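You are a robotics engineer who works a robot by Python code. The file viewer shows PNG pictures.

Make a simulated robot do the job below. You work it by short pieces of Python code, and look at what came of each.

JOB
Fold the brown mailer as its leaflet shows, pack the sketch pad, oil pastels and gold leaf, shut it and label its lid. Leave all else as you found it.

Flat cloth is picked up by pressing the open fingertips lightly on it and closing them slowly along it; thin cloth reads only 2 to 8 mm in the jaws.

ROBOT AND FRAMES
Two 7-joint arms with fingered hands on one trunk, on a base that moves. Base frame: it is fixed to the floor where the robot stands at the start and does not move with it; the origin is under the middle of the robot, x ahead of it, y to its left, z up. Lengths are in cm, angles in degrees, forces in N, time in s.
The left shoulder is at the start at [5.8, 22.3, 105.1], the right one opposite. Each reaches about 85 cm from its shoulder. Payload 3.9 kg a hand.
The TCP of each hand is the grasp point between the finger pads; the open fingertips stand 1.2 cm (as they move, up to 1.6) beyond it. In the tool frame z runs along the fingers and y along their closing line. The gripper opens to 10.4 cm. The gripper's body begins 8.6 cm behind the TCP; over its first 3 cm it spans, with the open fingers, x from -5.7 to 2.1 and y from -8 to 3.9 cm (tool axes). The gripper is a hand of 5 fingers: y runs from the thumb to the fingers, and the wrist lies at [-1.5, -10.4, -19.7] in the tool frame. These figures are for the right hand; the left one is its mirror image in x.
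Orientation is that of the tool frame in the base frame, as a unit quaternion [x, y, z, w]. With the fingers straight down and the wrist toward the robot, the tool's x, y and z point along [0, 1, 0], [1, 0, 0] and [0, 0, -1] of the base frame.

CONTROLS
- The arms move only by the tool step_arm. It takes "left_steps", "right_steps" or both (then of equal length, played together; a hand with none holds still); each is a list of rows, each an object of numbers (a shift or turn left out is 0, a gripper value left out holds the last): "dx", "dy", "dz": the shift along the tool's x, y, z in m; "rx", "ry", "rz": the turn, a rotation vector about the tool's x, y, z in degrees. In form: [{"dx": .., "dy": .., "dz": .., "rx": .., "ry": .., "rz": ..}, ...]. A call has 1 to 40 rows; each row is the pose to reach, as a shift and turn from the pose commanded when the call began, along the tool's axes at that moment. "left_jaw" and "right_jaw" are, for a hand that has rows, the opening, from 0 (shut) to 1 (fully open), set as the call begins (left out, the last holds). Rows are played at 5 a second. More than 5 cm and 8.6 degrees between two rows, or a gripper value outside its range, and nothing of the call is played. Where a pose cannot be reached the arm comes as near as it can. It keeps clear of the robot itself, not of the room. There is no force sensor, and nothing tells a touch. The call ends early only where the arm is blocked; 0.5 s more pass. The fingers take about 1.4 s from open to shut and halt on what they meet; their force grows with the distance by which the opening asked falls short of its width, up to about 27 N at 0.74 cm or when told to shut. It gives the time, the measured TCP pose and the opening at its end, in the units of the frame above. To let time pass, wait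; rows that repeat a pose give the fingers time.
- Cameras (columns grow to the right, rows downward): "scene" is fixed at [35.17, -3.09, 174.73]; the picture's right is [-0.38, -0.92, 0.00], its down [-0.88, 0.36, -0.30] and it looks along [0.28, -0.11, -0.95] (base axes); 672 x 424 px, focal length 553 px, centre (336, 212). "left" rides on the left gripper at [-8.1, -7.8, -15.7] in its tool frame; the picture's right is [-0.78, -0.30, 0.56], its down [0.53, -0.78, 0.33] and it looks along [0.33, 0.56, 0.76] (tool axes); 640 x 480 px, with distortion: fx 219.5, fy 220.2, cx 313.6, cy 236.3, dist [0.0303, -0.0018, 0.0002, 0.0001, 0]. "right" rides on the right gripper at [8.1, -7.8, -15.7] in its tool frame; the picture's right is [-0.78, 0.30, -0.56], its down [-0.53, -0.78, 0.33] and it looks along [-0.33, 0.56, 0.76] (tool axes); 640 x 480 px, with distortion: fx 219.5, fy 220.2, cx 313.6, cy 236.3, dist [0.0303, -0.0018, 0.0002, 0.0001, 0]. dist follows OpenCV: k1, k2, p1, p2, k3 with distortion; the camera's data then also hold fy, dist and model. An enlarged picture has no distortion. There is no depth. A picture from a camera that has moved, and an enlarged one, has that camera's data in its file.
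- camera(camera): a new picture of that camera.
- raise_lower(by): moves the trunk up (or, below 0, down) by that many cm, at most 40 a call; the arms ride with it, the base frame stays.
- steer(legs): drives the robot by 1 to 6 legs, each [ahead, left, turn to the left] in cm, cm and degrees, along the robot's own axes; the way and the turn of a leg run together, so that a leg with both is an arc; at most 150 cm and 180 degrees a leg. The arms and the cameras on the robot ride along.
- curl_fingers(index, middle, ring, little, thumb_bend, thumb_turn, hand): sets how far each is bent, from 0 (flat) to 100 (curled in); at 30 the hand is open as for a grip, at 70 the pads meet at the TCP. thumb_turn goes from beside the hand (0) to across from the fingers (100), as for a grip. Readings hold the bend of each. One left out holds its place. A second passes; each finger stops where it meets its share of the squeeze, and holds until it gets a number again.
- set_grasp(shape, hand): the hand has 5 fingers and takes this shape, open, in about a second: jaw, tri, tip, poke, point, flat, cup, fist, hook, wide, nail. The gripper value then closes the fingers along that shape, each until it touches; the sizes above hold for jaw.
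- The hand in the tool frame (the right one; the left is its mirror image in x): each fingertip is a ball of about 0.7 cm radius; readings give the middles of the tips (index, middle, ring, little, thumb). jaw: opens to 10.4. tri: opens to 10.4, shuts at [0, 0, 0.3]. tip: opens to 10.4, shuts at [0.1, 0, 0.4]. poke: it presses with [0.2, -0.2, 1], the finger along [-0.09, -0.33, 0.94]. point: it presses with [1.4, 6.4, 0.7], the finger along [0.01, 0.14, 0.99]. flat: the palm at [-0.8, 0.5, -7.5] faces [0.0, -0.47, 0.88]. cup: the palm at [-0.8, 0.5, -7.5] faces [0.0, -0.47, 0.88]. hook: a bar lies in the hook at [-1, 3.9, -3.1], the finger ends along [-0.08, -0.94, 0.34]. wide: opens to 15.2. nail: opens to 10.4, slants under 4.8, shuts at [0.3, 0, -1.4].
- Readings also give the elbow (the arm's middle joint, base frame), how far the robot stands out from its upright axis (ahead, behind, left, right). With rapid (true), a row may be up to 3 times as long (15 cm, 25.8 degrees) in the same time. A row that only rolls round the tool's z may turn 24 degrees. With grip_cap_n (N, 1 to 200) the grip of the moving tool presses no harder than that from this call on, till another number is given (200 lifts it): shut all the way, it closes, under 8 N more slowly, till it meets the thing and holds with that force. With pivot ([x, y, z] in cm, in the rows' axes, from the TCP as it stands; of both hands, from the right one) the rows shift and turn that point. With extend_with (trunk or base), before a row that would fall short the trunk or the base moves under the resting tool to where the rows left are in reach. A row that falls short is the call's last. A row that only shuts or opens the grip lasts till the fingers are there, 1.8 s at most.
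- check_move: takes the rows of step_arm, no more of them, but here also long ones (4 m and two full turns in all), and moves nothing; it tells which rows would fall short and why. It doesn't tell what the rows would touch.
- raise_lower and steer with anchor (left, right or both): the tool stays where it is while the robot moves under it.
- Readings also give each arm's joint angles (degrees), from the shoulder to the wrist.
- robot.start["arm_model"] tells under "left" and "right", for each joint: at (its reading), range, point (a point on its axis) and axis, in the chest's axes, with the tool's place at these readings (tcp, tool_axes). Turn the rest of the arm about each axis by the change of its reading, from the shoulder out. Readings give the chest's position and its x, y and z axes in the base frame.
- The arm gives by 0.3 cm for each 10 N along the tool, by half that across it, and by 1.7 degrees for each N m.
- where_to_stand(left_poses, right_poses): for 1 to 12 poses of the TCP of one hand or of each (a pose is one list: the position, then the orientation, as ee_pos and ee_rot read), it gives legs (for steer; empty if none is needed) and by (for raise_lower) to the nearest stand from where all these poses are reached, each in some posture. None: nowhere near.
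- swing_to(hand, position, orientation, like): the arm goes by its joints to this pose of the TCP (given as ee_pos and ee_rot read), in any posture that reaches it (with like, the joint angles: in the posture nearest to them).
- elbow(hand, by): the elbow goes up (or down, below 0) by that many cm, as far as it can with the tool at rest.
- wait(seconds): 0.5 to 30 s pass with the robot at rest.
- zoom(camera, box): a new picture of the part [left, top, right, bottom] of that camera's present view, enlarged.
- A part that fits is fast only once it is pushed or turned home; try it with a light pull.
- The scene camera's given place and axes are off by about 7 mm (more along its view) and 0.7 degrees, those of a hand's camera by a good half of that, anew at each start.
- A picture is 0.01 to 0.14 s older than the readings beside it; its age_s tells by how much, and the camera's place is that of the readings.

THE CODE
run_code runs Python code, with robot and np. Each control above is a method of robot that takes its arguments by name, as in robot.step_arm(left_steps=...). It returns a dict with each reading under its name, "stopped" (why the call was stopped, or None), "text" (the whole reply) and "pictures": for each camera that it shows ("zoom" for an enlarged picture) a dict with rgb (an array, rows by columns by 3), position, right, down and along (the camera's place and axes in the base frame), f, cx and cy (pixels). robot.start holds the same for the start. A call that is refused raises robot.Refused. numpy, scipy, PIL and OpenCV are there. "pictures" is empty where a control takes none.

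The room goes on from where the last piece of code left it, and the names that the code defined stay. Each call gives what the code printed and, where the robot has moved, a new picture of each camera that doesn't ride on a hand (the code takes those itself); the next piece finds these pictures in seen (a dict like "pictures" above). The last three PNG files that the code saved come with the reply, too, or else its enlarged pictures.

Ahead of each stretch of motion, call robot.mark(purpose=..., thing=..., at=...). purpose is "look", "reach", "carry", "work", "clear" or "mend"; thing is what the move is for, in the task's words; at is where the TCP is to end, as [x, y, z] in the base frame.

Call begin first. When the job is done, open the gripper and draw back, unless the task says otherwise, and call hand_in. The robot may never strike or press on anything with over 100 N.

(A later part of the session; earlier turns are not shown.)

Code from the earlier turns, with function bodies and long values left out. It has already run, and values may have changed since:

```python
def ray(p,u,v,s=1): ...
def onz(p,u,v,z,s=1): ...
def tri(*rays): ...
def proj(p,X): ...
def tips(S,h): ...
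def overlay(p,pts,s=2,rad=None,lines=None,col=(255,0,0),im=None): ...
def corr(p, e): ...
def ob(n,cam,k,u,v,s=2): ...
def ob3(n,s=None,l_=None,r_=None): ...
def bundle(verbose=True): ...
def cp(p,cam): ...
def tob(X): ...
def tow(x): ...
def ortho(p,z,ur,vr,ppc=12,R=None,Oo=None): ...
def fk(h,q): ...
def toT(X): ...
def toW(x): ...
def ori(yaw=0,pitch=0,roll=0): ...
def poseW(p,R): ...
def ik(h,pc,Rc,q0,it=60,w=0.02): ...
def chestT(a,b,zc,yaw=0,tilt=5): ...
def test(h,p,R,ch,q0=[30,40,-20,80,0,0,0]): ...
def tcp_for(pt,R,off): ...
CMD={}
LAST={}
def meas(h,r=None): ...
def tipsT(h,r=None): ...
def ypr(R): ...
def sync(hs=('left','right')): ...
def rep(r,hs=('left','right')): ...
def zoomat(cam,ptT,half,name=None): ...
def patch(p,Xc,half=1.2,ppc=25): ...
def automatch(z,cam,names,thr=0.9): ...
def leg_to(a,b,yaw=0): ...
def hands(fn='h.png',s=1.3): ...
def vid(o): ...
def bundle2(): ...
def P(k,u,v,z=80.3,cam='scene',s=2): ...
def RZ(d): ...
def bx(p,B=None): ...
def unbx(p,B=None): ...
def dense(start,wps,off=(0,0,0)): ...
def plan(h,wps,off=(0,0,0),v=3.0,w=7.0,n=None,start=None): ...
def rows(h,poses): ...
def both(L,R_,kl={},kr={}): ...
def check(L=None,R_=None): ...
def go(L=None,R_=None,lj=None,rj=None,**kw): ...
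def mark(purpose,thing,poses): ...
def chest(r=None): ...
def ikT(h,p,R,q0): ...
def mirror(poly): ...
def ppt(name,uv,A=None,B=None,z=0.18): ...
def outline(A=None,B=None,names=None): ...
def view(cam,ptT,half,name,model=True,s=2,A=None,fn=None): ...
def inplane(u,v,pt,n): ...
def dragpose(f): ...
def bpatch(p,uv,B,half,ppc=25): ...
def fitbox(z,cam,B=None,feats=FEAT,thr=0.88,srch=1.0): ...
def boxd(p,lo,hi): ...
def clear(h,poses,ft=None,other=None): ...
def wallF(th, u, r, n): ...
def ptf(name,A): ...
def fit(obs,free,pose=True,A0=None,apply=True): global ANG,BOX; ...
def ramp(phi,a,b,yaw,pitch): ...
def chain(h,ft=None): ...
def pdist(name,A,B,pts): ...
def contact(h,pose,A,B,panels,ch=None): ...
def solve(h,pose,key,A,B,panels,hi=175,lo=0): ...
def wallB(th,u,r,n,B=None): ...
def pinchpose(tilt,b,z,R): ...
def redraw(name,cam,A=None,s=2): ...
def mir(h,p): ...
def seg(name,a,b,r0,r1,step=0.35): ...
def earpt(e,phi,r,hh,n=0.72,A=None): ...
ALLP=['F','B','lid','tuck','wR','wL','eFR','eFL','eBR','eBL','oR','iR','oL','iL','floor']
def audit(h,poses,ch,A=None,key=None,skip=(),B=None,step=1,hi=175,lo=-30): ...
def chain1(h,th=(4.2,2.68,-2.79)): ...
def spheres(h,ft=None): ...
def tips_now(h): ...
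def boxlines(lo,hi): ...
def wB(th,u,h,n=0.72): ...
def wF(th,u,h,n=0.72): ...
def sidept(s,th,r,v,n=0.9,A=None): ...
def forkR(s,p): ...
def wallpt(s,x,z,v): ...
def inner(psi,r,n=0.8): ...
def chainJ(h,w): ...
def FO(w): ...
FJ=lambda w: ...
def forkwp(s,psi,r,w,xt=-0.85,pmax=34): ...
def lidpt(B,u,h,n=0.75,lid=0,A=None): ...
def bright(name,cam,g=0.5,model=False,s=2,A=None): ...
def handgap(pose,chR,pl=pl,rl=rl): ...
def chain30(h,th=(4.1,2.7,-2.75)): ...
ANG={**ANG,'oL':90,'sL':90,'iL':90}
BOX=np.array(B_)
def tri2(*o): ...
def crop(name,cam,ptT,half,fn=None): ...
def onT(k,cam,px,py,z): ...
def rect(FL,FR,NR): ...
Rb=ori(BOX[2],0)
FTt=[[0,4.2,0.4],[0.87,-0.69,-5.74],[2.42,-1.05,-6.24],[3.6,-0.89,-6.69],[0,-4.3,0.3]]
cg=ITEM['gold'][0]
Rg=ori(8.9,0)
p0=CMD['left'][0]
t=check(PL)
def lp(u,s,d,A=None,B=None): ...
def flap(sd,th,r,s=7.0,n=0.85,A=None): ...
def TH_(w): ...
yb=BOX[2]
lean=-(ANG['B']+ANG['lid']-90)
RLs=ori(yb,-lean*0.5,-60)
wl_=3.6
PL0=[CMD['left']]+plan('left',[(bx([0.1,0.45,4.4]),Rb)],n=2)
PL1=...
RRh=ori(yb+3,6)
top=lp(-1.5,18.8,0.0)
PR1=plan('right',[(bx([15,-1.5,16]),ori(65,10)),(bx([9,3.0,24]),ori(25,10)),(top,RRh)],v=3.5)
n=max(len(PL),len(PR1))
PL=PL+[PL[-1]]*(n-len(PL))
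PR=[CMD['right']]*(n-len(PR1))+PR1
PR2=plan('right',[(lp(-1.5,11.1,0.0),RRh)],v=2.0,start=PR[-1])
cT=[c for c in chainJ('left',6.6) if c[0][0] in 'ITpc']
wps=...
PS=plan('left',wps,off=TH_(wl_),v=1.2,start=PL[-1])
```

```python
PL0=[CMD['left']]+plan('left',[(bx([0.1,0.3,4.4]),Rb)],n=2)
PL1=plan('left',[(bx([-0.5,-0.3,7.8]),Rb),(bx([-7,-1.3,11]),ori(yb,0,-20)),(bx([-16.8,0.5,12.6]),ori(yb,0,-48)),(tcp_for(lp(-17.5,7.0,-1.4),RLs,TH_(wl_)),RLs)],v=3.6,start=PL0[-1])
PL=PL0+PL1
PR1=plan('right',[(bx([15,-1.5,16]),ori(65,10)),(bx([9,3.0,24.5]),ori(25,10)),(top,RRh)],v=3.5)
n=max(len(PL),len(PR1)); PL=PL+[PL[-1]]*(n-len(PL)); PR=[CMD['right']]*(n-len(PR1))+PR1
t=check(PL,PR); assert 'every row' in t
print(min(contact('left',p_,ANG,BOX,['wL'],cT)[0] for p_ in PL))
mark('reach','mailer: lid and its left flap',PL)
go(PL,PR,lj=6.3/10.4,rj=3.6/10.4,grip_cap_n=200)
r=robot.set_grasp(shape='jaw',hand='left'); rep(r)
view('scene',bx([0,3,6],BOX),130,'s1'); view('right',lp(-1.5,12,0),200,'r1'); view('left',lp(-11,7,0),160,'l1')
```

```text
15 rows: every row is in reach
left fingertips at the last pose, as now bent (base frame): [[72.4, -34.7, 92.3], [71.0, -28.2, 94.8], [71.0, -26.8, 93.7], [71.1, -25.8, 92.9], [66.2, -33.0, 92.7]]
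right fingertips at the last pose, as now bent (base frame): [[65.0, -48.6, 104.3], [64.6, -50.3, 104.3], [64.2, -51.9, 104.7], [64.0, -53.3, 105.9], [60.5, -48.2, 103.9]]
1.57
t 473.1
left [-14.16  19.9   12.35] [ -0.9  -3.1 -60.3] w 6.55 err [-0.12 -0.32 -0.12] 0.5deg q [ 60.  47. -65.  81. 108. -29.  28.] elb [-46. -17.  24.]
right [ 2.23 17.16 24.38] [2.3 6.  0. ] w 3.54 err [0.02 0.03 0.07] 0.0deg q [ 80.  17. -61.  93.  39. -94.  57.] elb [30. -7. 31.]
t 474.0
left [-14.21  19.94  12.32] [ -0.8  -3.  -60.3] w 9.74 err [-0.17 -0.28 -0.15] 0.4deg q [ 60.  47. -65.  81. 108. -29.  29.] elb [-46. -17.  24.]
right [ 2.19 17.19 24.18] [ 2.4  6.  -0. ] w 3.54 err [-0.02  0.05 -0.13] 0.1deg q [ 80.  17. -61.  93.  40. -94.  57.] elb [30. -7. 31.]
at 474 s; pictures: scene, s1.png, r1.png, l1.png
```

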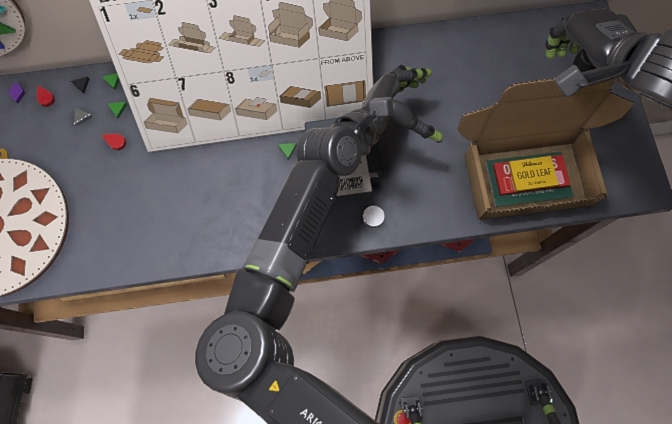

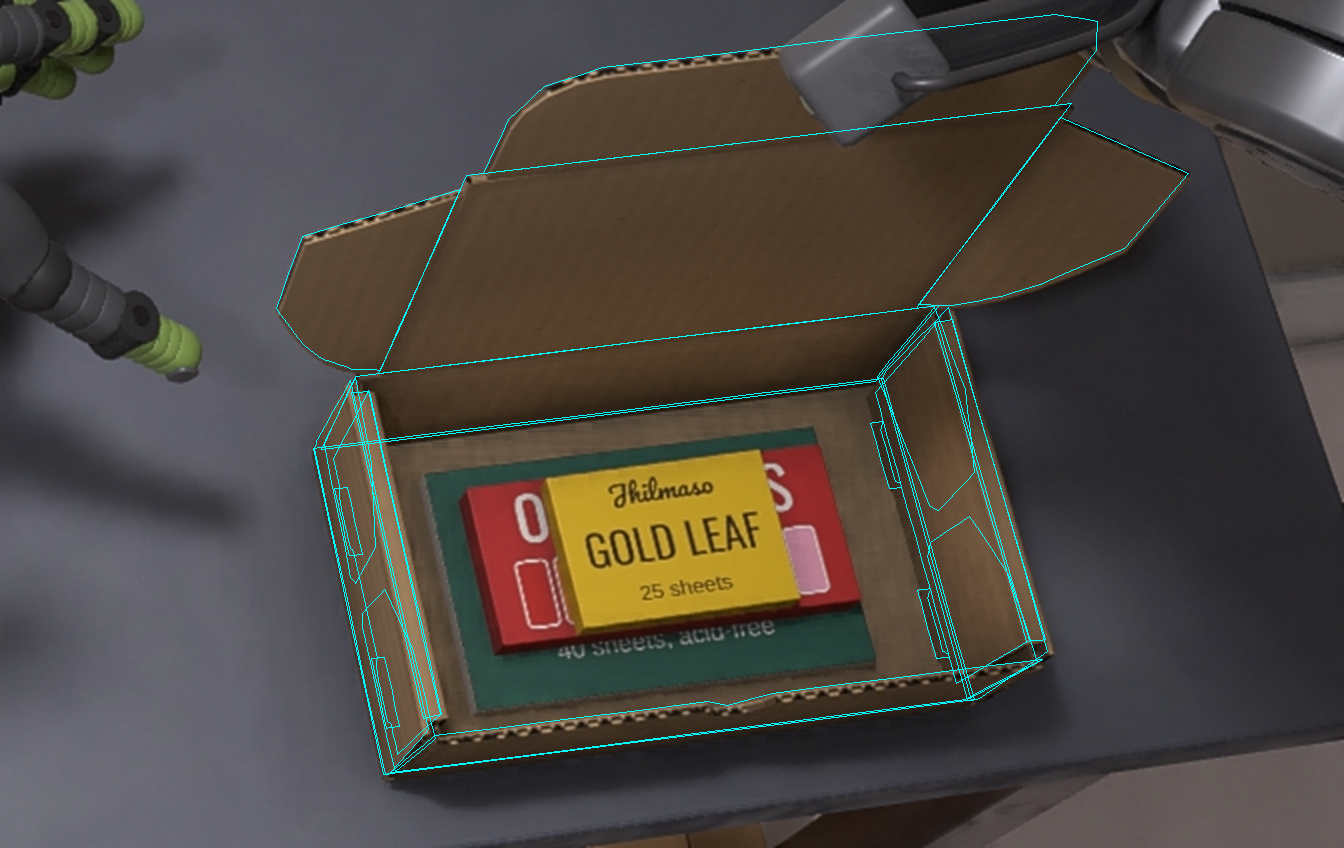

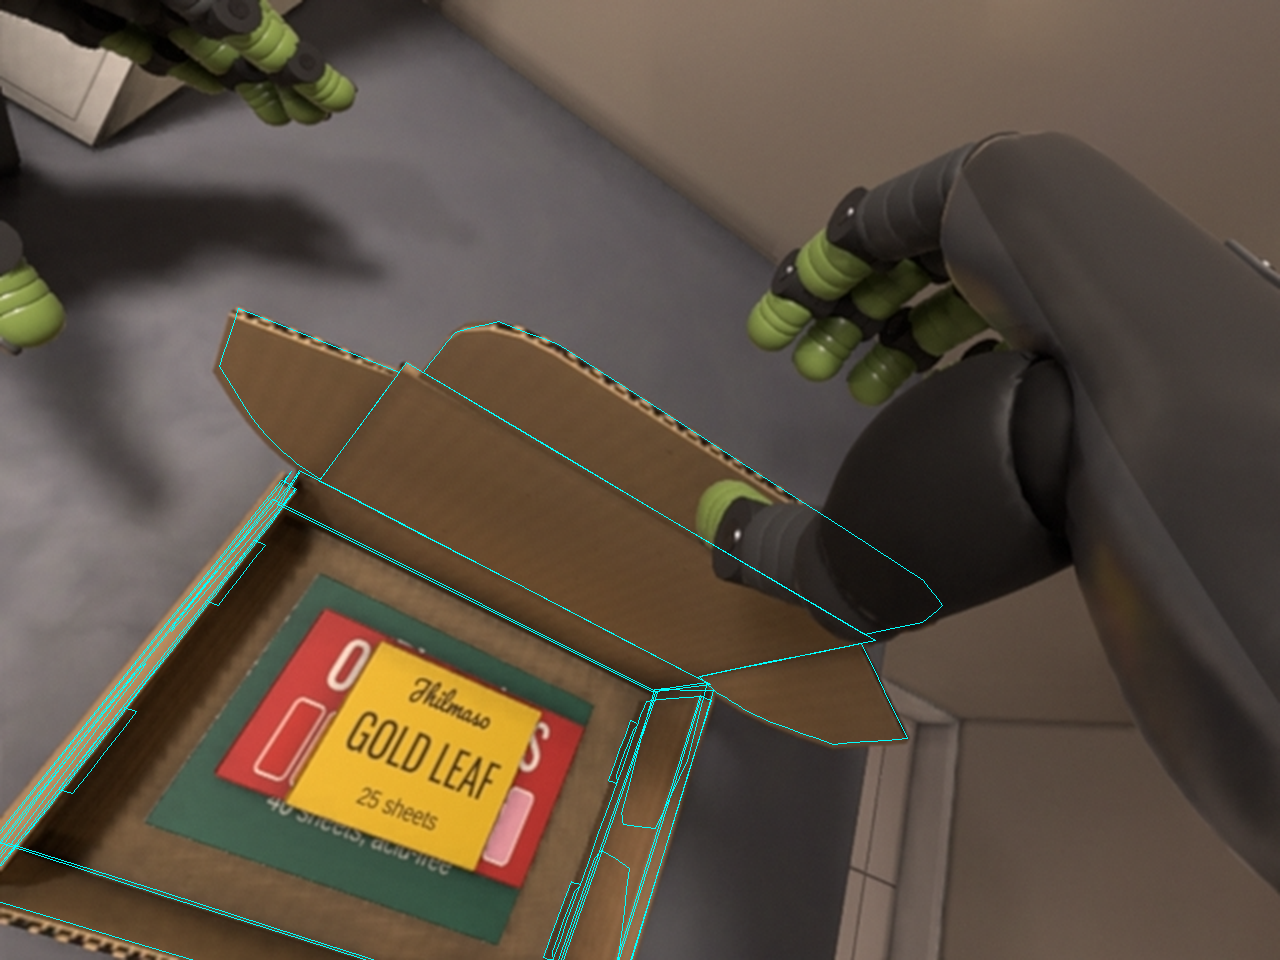

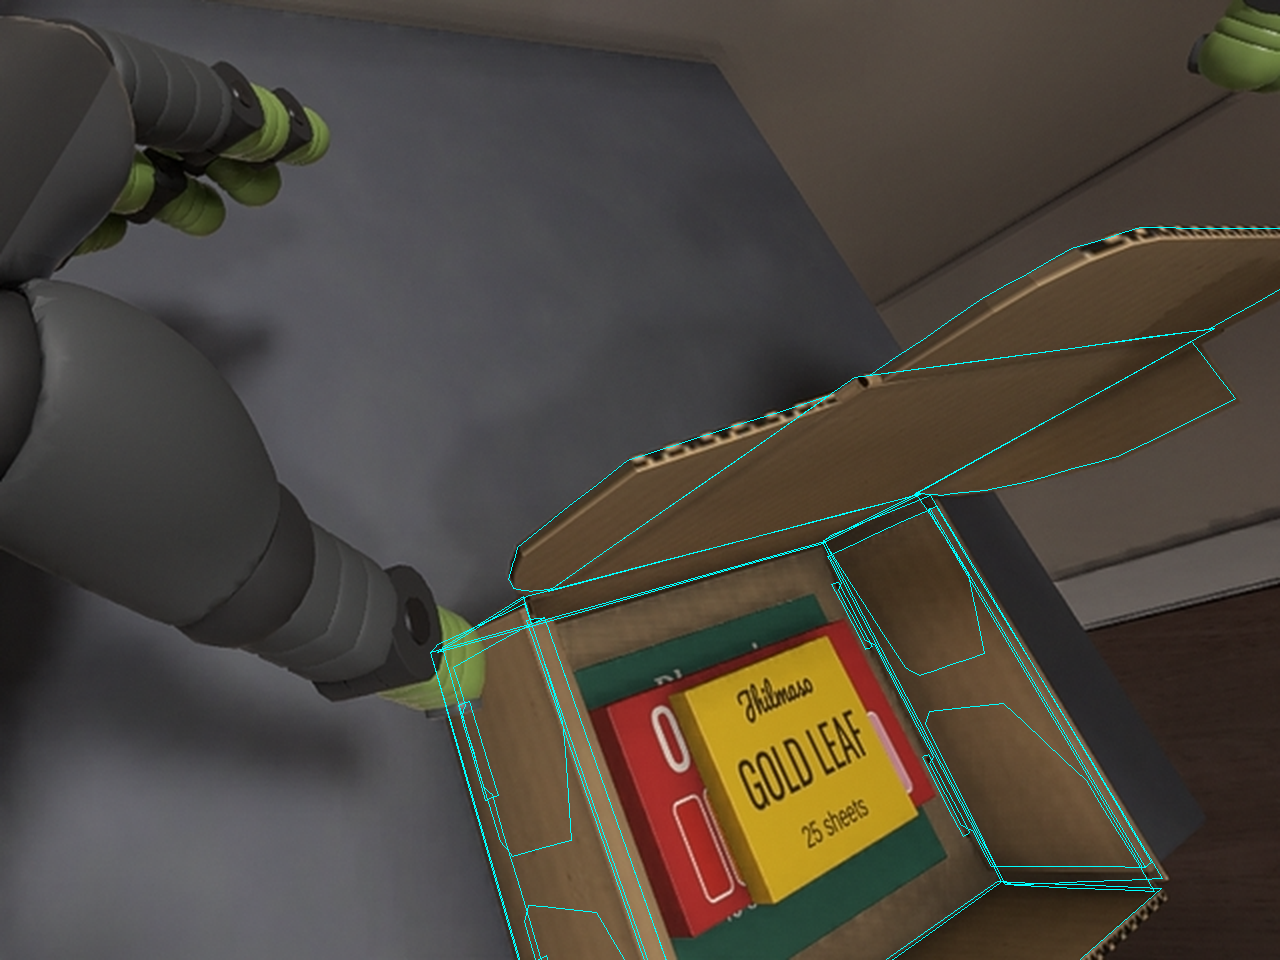

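```python
PR2=plan('right',[(lp(-1.5,11.1,0.0),RRh)],n=7)
PLs=[CMD['left']]*3+plan('left',[(lp(-13.4,7.0,-1.7),RLs)],off=TH_(wl_),n=4)
go(PLs,PR2,lj=wl_/10.4)
p0,R0_=CMD['right']
mark('work','mailer: fold the lid\'s left flap in',[(lp(-6.2,7,0),RLs)])
go(R_=[CMD['right']]*3+plan('right',[(lp(-1.5,10.75,0.0),RRh)],n=2),rj=0.0); print(LAST['r']['right_fingertips'],LAST['r']['left_fingertips'])
view('scene',bx([0,3,6],BOX),130,'s1'); view('left',lp(-11,7,0),160,'l1')
```

```text
t 476.2
left [-10.15  20.32  12.55] [ -0.8  -3.  -60.3] w 3.59 err [-0.22 -0.15  0.1 ] 0.4deg q [ 63.  43. -70.  81. 101. -26.  37.] elb [-44. -15.  25.]
right [ 2.21 16.44 16.47] [ 2.4  6.  -0. ] w 3.54 err [ 0.01  0.03 -0.18] 0.1deg q [ 73.  20. -66.  96.  33. -88.  61.] elb [31. -9. 26.]
t 478.8
left [-10.17  20.32  12.56] [ -0.8  -3.  -60.3] w 3.58 err [-0.24 -0.14  0.11] 0.4deg q [ 63.  43. -70.  81. 102. -26.  37.] elb [-44. -15.  25.]
right [ 2.24 16.43 16.44] [2.4 6.1 0.1] w 0.01 err [0.04 0.06 0.14] 0.2deg q [ 73.  20. -66.  96.  33. -88.  61.] elb [31. -8. 26.]
[[0.49, 0.26, 0.44], [-1.0, 0.28, 0.24], [-2.76, 0.09, 0.09], [-4.2, 0.23, -1.16], [0.03, -0.88, 0.16]] [[-0.63, 2.49, 0.41], [1.08, 2.53, 0.36], [2.7, 2.54, 0.03], [4.34, 2.81, -1.17], [-0.01, -2.61, 0.35]]
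at 479 s; pictures: scene, s1.png, l1.png
```

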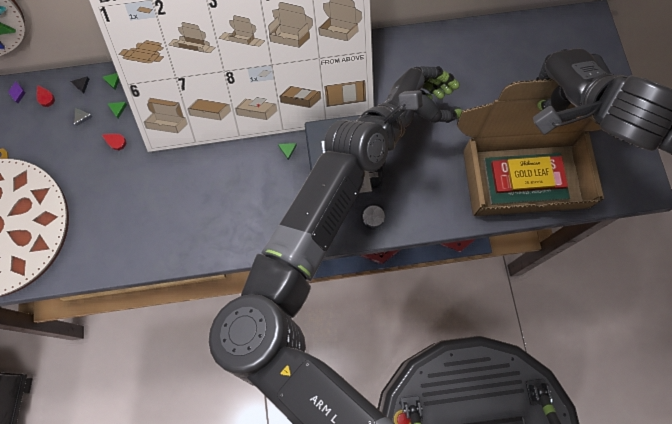

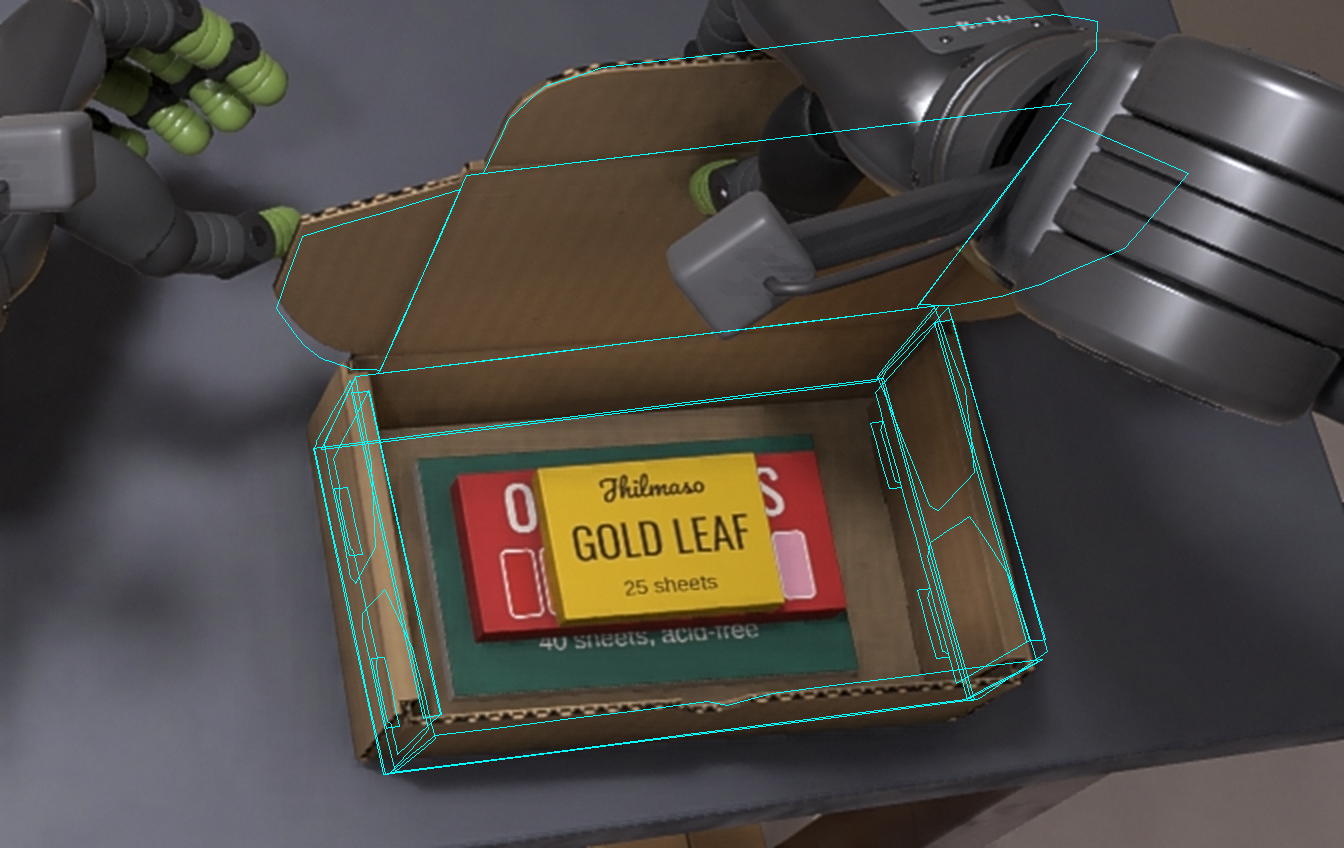

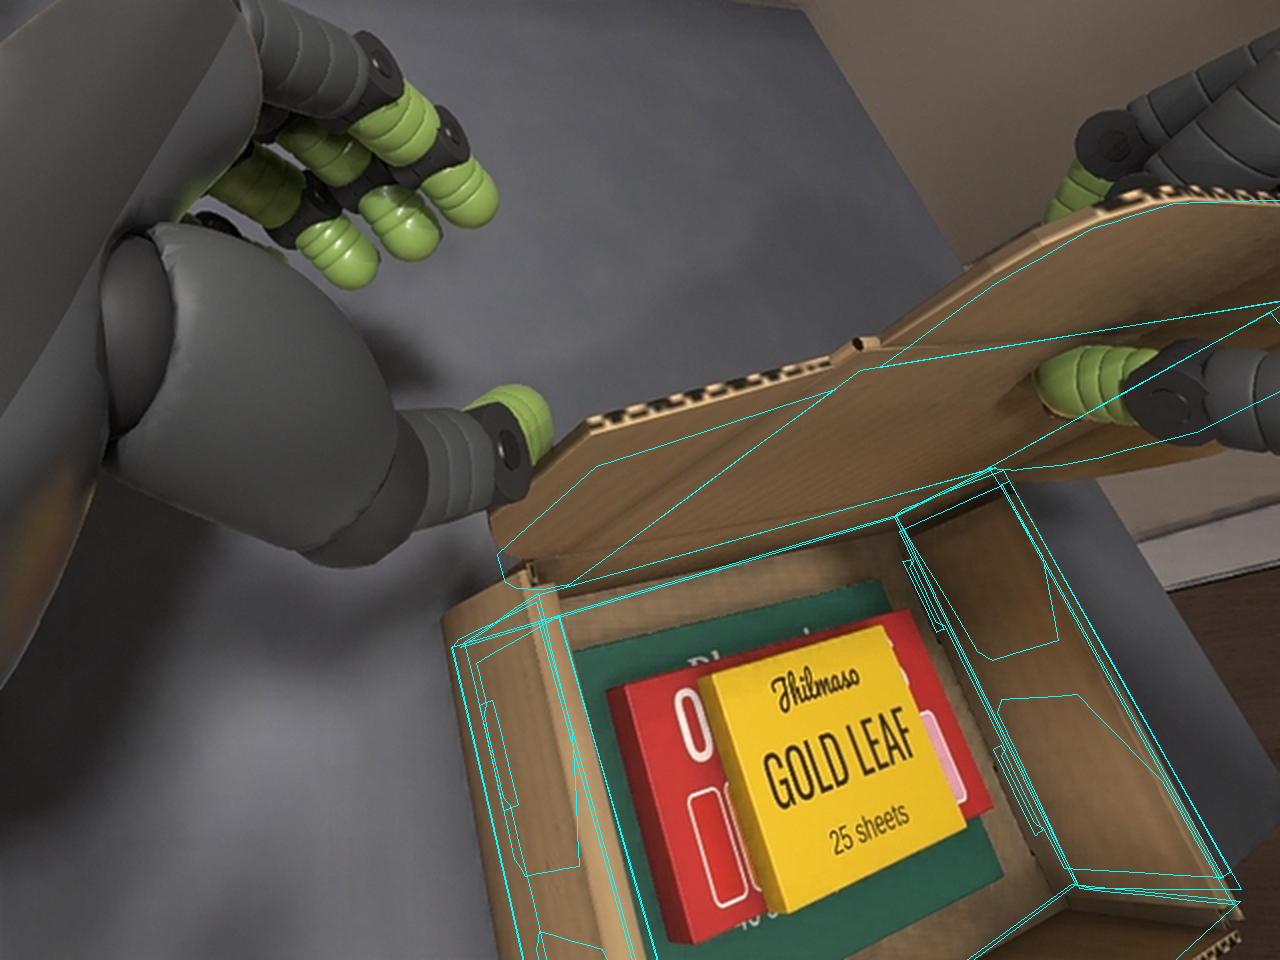

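```python
wps=[(flap('L',th,r_),RLs) for th,r_ in ((0,4.1),(20,4.05),(45,3.85),(68,3.65),(90,3.5),(112,3.5),(135,3.5))]
wps=[(p_+[0.2,0.15,0],R_) for p_,R_ in wps]
PS=plan('left',wps,off=TH_(wl_),v=1.1)
PRd=plan('right',[(lp(-1.5,10.55,0.0),RRh)],n=2); PRd=PRd+[PRd[-1]]*(len(PS)-2)
go(PS,PRd)
ANG['wL']=135
view('scene',bx([0,3,6],BOX),130,'s1'); view('left',lp(-8,7,0),160,'l1'); view('right',lp(-7,7,2),130,'r1')
```

```text
t 481.3
left [-4.03 15.68 12.9 ] [ -0.9  -3.1 -60.3] w 3.68 err [-0.23 -0.1   0.  ] 0.5deg q [ 66.  43. -78.  95.  69. -20.  75.] elb [-44. -14.  25.]
right [ 2.35 16.47 16.52] [2.4 6.1 0.1] w 0.01 err [0.14 0.12 0.42] 0.2deg q [ 73.  20. -66.  96.  34. -88.  60.] elb [31. -8. 26.]
at 482 s; pictures: scene, s1.png, l1.png, r1.png
```

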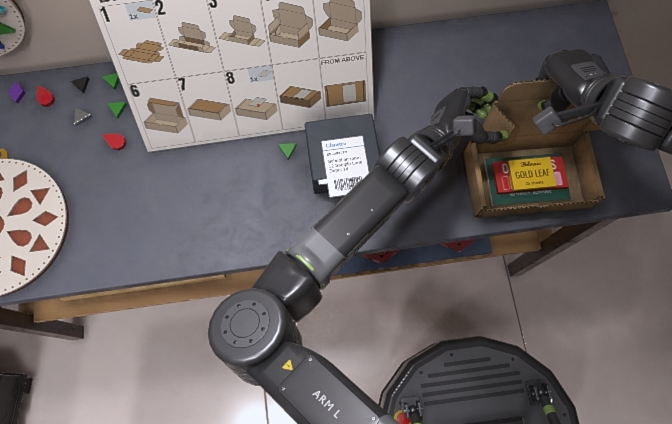

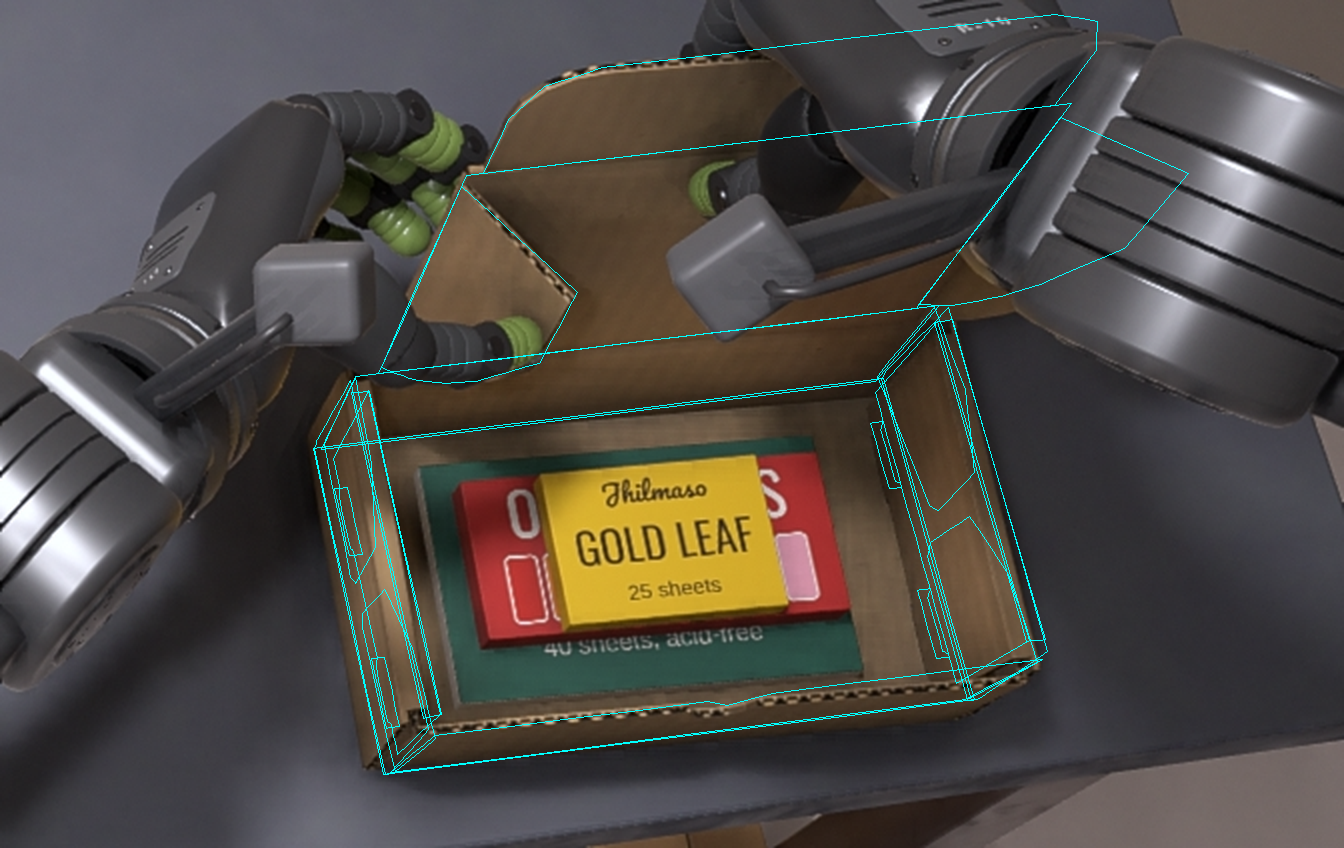

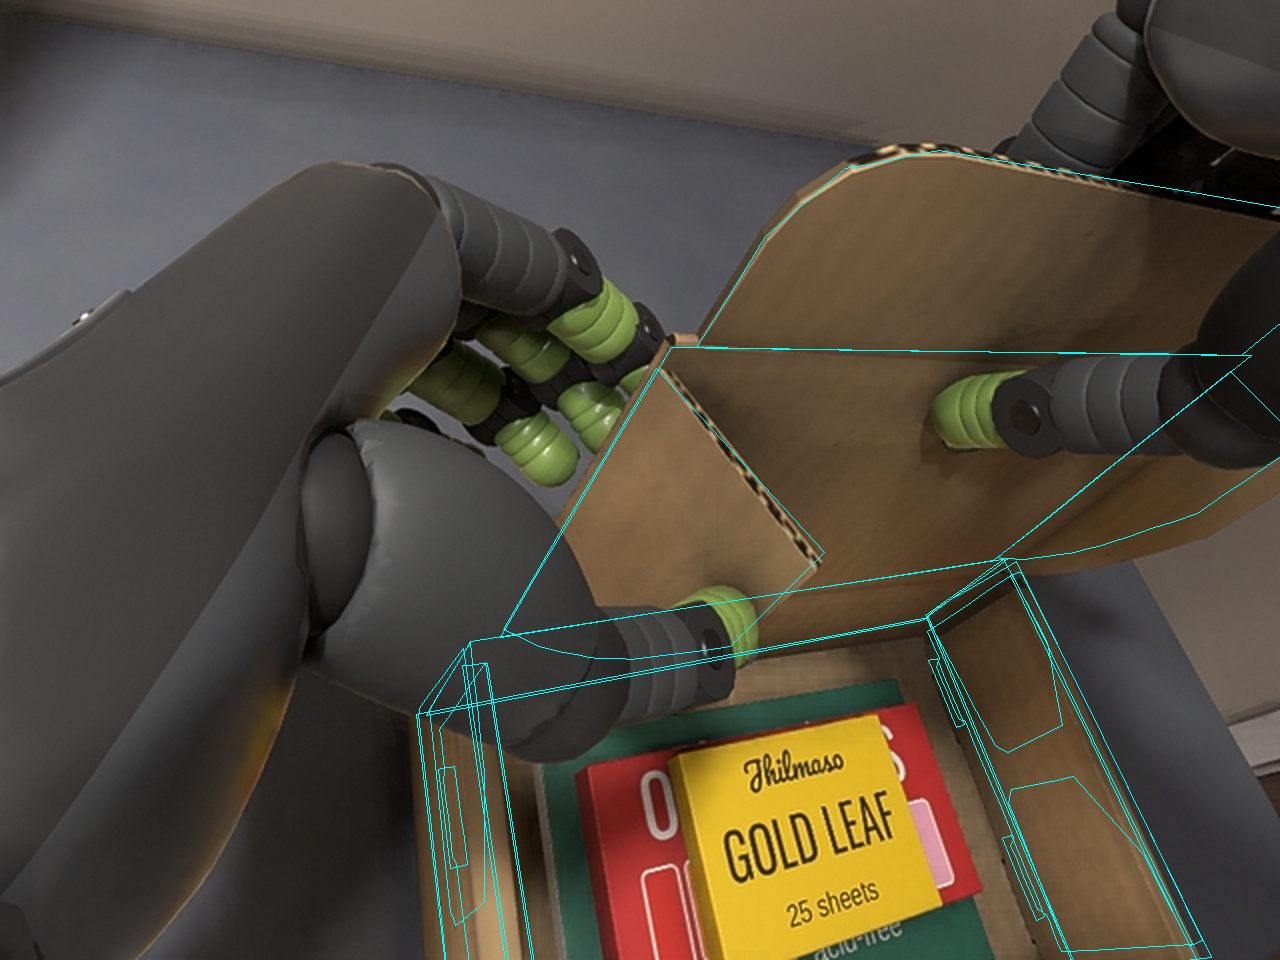

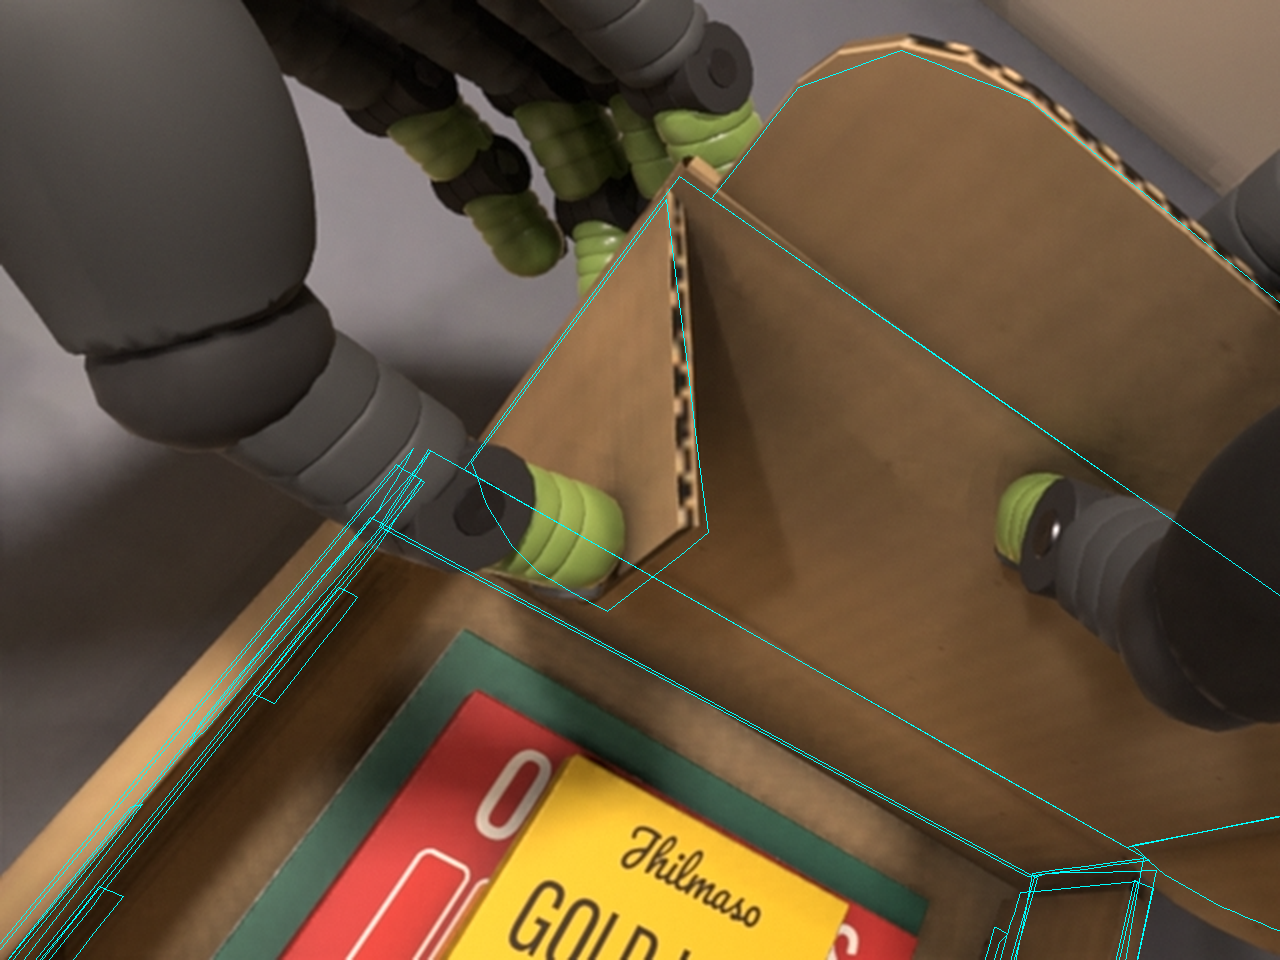

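```python
PS=plan('left',[(lp(-6.35,7.0,0.3)+[0.2,0.15,0],RLs)],n=3)
go(L=PS,lj=2.2/10.4)
PS=plan('left',[(lp(-6.05,7.0,0.05)+[0.2,0.15,0],RLs)],n=2)
go(L=PS+[PS[-1]],lj=0.0); print(LAST['r']['left_fingertips'])
ANG['wL']=176
view('scene',bx([0,3,6],BOX),130,'s1'); view('left',lp(-8,7,0),160,'l1'); view('right',lp(-7,7,2),130,'r1')
```

```text
t 482.7
left [-2.7  15.71 12.6 ] [ -0.8  -3.  -60.3] w 2.64 err [-0.24 -0.22  0.01] 0.4deg q [ 65.  41. -77.  94.  66. -21.  78.] elb [-43. -14.  25.]
right [ 2.35 16.48 16.51] [2.6 6.1 0.1] w 0.01 err [0.15 0.13 0.41] 0.3deg q [ 73.  20. -66.  96.  34. -88.  60.] elb [31. -8. 26.]
t 484.0
left [-2.36 16.1  12.55] [ -0.8  -3.1 -60.2] w 0.73 err [-0.21 -0.08 -0.02] 0.4deg q [ 65.  40. -77.  93.  66. -21.  77.] elb [-43. -14.  25.]
right [ 2.37 16.44 16.51] [2.7 6.  0.1] w 0.01 err [0.16 0.08 0.41] 0.4deg q [ 73.  20. -66.  96.  34. -88.  60.] elb [31. -8. 26.]
[[-0.71, 0.66, 0.41], [1.13, 0.64, 0.41], [2.69, 0.84, -0.13], [4.16, 0.85, -1.28], [-0.02, -1.09, 0.09]]
at 484 s; pictures: scene, s1.png, l1.png, r1.png
```

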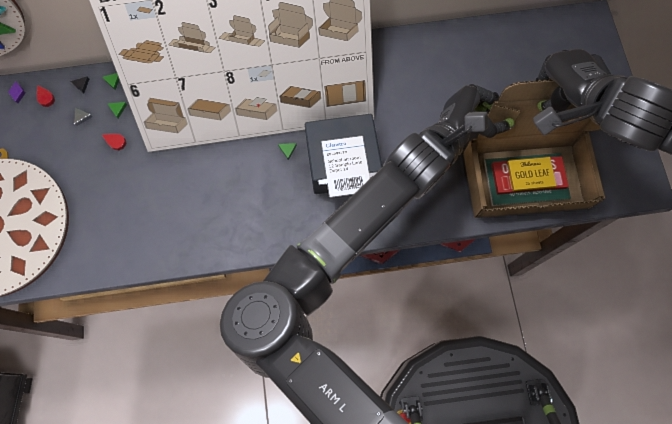

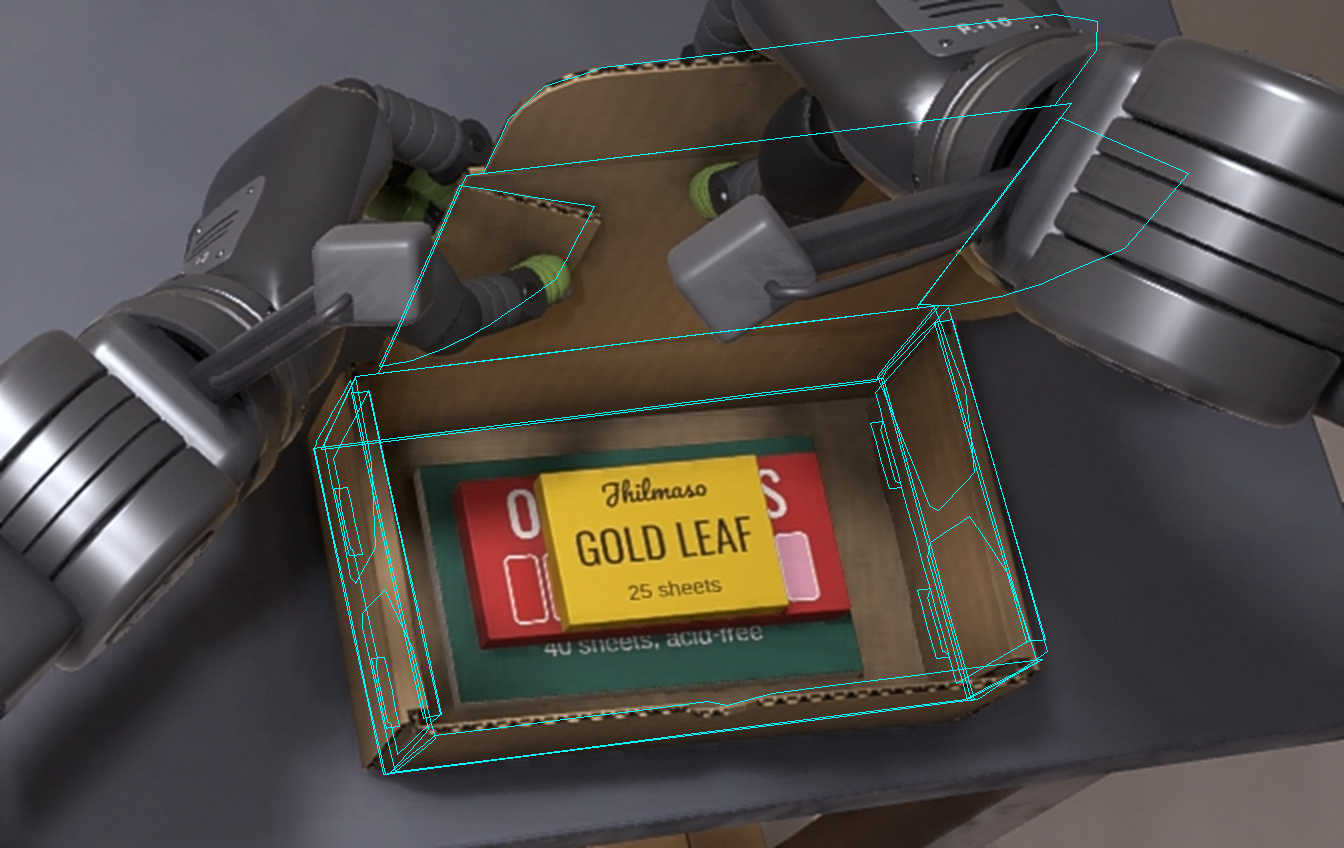

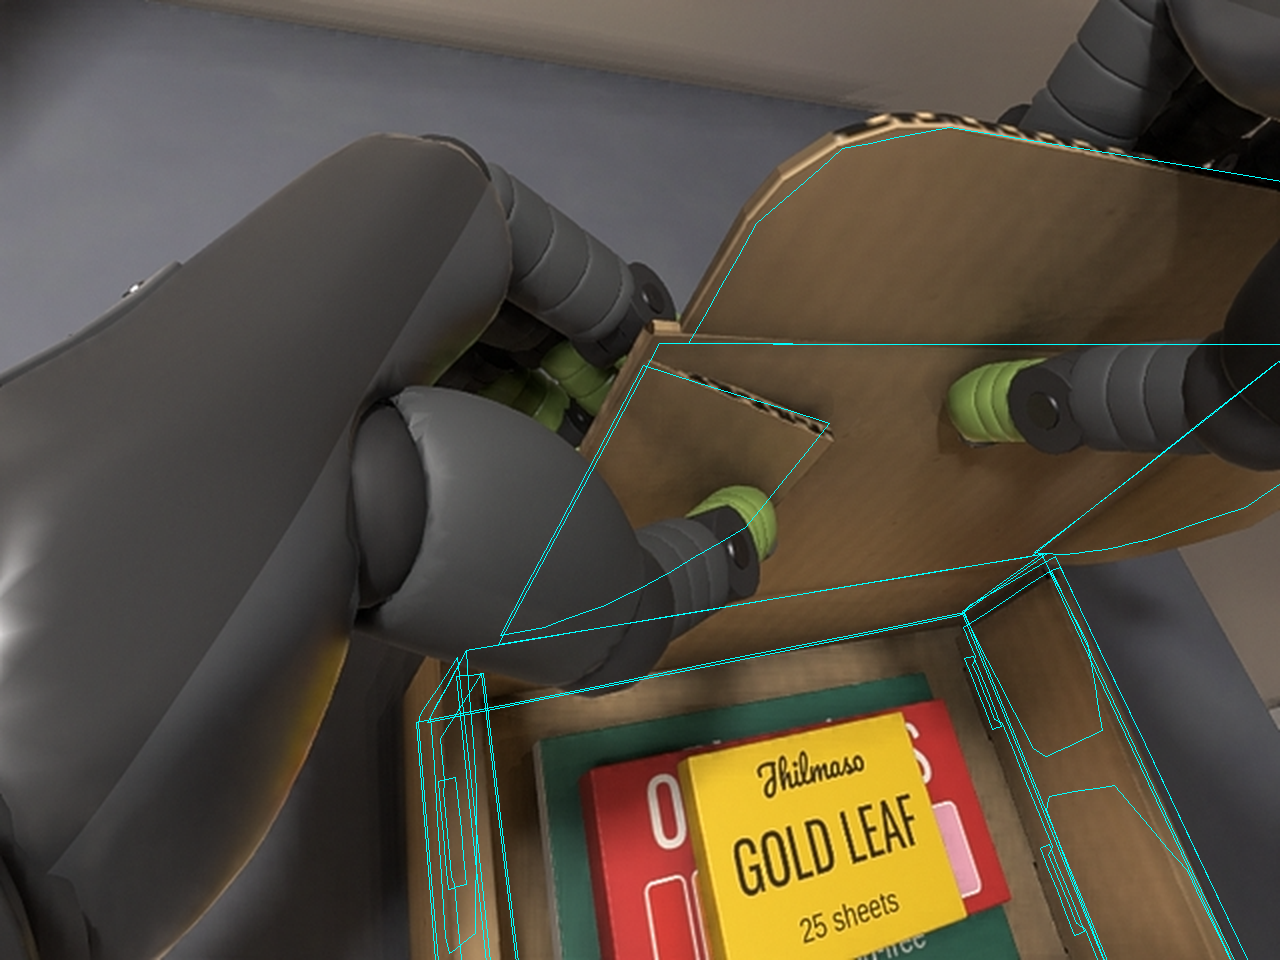

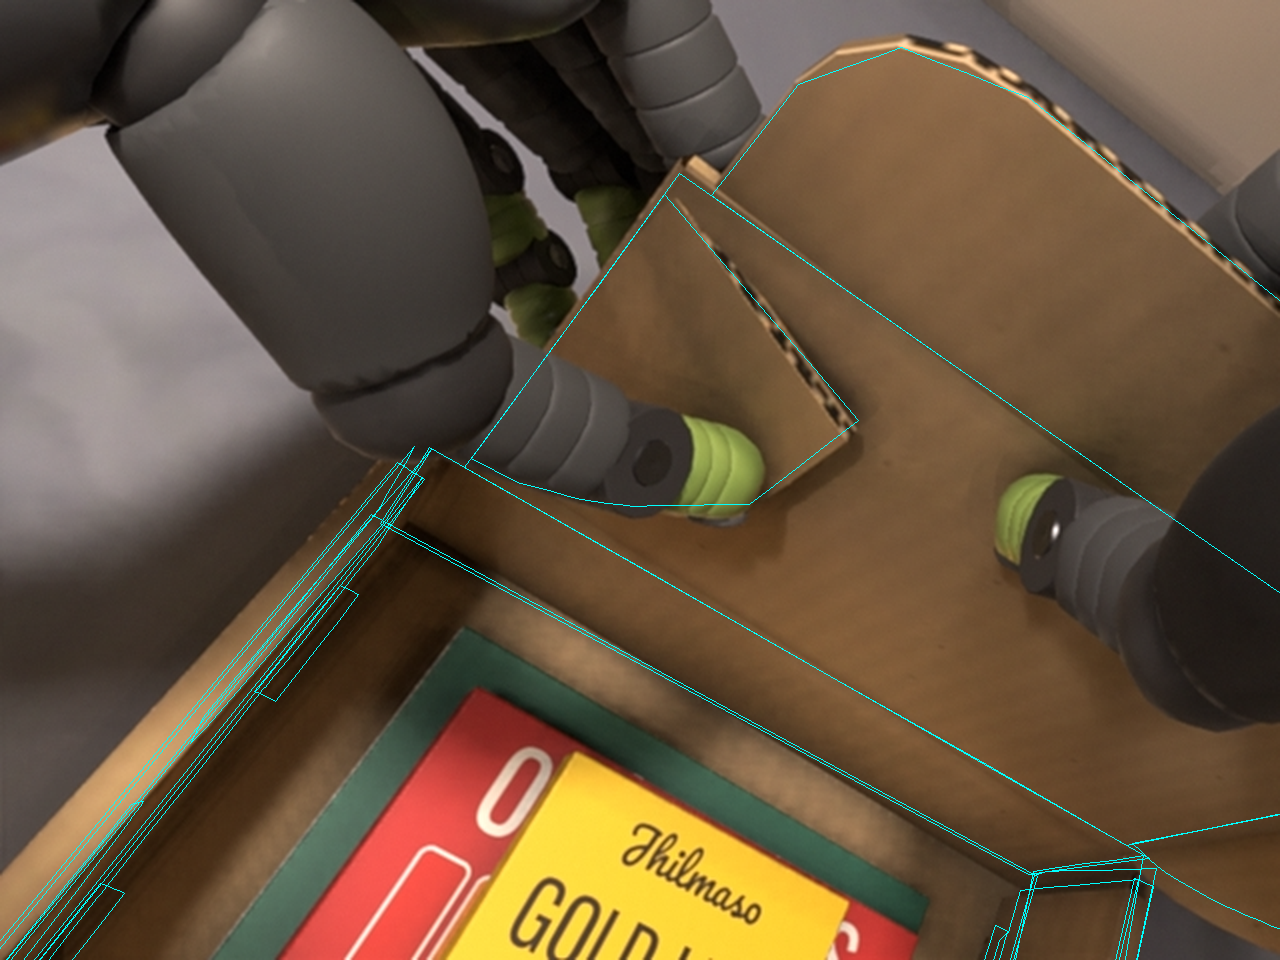

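```python
obs=[('s1','scene','floor',(-10.36,6.08),311,432,0),('s1','scene','floor',(-10.36,-6.08),364,768,0),('s1','scene','F',(10.1,-11.57),1034,677),('s1','scene','floor',(10.36,-6.08),962,717,0),('s1','scene','lid',(-9.28,23.35),468,170),('s1','scene','F',(0,-10.5),712,712),('l1','left','lid',(-9.28,23.35),654,330),('r1','right','lid',(-9.28,23.35),690,168)]
fit(obs,['lid','F']); yb=BOX[2]
RM=np.array([-1.1,5.9,0.38])
def tk(u,th,r,n=0.8,A=None):
    a=np.radians(th); return lp(u,11.8+r*np.cos(a)+n*np.sin(a),r*np.sin(a)-n*np.cos(a),A)
Pa=[CMD['right']]+plan('right',[(lp(-0.8,12.6,-4.5),ori(yb+3,6)),(tk(-2.0,-22,3.8),ori(yb,10))],off=RM,n=6)
wps=[(tk(-2.0,th,r_),ori(yb,np.interp(th,[0,90],[10,28]))) for th,r_ in ((0,3.8),(25,3.8),(50,3.7),(75,3.7),(100,3.7),(123,3.8))]
Pt=plan('right',wps,off=RM,v=1.1,start=Pa[-1])
check(R_=Pa+Pt); cjr=chainJ('right',10.4)
clear('right',Pa+Pt,ft=FJ(10.4)*[-1,1,1],other=[CMD['left']]*40)
audit('right',Pt,cjr,key='tuck',step=2)
cl=chainJ('left',0.5); pl_=np.array([meas('left')[0]+meas('left')[1]@c for _,c,_ in cl]); rl_=np.array([r_ for *_,r_ in cl])
print([contact('left',meas('left'),{**ANG,'tuck':t_},BOX,['tuck'],cl)[:3] for t_ in (100,115,125)], [handgap(p_,cjr,pl_,rl_)[0] for p_ in Pa+Pt])
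```

```text
{'lid': -1.12, 'F': 84.58} [ 3.35  8.85 -3.16] res [0.28 0.07 0.11 0.06 0.03 0.04 0.12 0.03]
17 rows: every row is in reach
right fingertips at the last pose, as now bent (base frame): [[54.3, -43.8, 93.7], [53.8, -45.3, 93.7], [52.9, -47.0, 94.0], [52.0, -48.2, 95.1], [53.0, -43.9, 93.4]]
right {'hand': (2.7, 'cam', 'cam', 0)}
0 tuck=-4 by Id1.8 at [-3.8 28.6 -0.7] | (3.03, 'lid', 'Id0.0')
2 tuck=19 by Id1.0 at [-3.7 28.1 -0.8] | (3.03, 'lid', 'Id0.0')
4 tuck=51 by Id0.0 at [-3.7 27.  -0.7] | (2.99, 'lid', 'Id0.0')
6 tuck=84 by Id0.0 at [-3.7 26.9 -0.7] | (2.89, 'lid', 'Md0.0')
8 tuck=116 by Id0.0 at [-3.7 27.  -0.7] | (2.84, 'lid', 'Md0.0')
9 tuck=123 by Id0.0 at [-3.7 27.1 -0.7] | (2.73, 'wL', 'Id0.0')
[(0.52, 'tuck', 'Tb2.8'), (-0.0, 'tuck', 'Tb2.1'), (-0.37, 'tuck', 'Tb1.8')] [np.float64(2.93), np.float64(3.09), np.float64(3.45), np.float64(3.69), np.float64(3.96), np.float64(4.35), np.float64(4.57), np.float64(5.12), np.float64(5.98), np.float64(6.78), np.float64(6.35), np.float64(5.85), np.float64(5.27), np.float64(4.66), np.float64(4.04), np.float64(3.39), np.float64(3.06)]
at 484 s; pictures: scene
```

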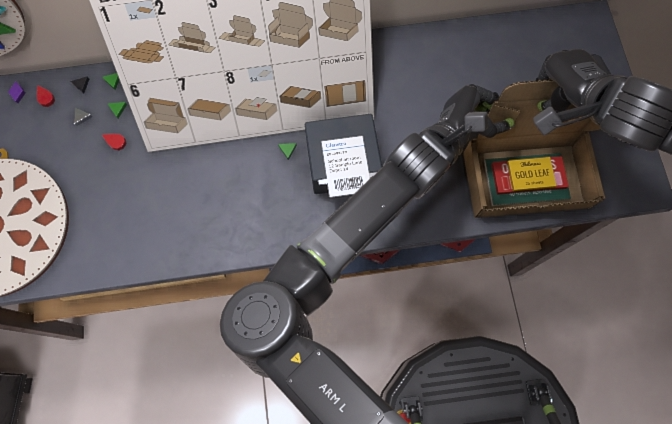

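```python
pl0,Rl0=CMD['left']
PLd=plan('left',[(pl0+[0,0,-0.42],Rl0)],n=2); PLd+=[PLd[-1]]*(len(Pa)-2)
mark('reach','mailer: tuck flap',Pa)
go(PLd,Pa,rj=1.0)
assert LAST['r']['right_width']>9.8
mark('work','mailer: fold the tuck flap in',Pt)
go(R_=Pt)
ANG['tuck']=120
view('scene',bx([0,3,6],BOX),130,'s1'); view('left',lp(-3,9,2),160,'l1'); view('right',lp(0,7,2),160,'r1')
```

```text
t 485.9
left [-2.32 16.13 12.5 ] [ -1.1  -2.6 -60.6] w 0.18 err [-0.17 -0.04  0.35] 0.7deg q [ 65.  40. -77.  93.  66. -21.  77.] elb [-43. -14.  24.]
right [ 0.49 12.95 19.7 ] [-3.2  9.8 -0. ] w 9.56 err [ 0.01 -0.04 -0.04] 0.2deg q [  74.   16.  -66.  104.   29. -100.   70.] elb [29. -8. 27.]
Traceback (most recent call last):
  File "code197", line 5, in <module>
    assert LAST['r']['right_width']>9.8
           ^^^^^^^^^^^^^^^^^^^^^^^^^^^^
AssertionError
at 486 s; pictures: scene
```

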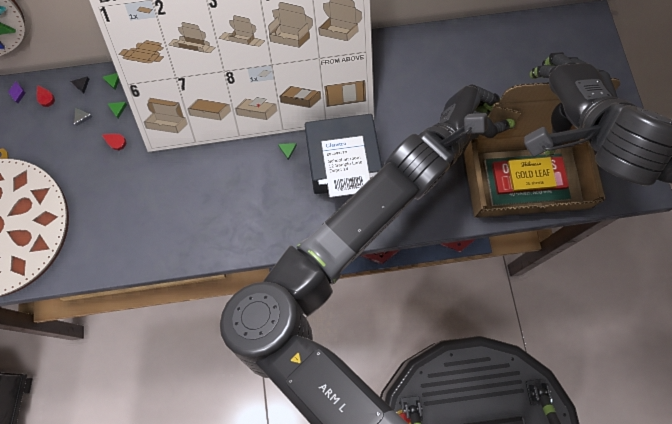

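```python
mark('work','mailer: fold the tuck flap in',Pt)
go(R_=Pt)
ANG['tuck']=120
view('scene',bx([0,3,6],BOX),130,'s1'); view('left',lp(-3,9,2),160,'l1'); view('right',lp(0,7,2),160,'r1')
```

```text
t 488.9
left [-2.24 15.84 12.59] [ -1.   -2.6 -60.6] w 0.23 err [-0.09 -0.33  0.44] 0.7deg q [ 65.  40. -77.  93.  66. -20.  76.] elb [-43. -14.  24.]
right [ 0.07  7.23 14.29] [-3.3 29.   0.1] w 9.57 err [-0.1  -0.11  0.46] 1.0deg q [  66.   20.  -84.  120.   -0. -102.   86.] elb [ 31. -10.  22.]
at 491 s; pictures: scene, s1.png, l1.png, r1.png
```

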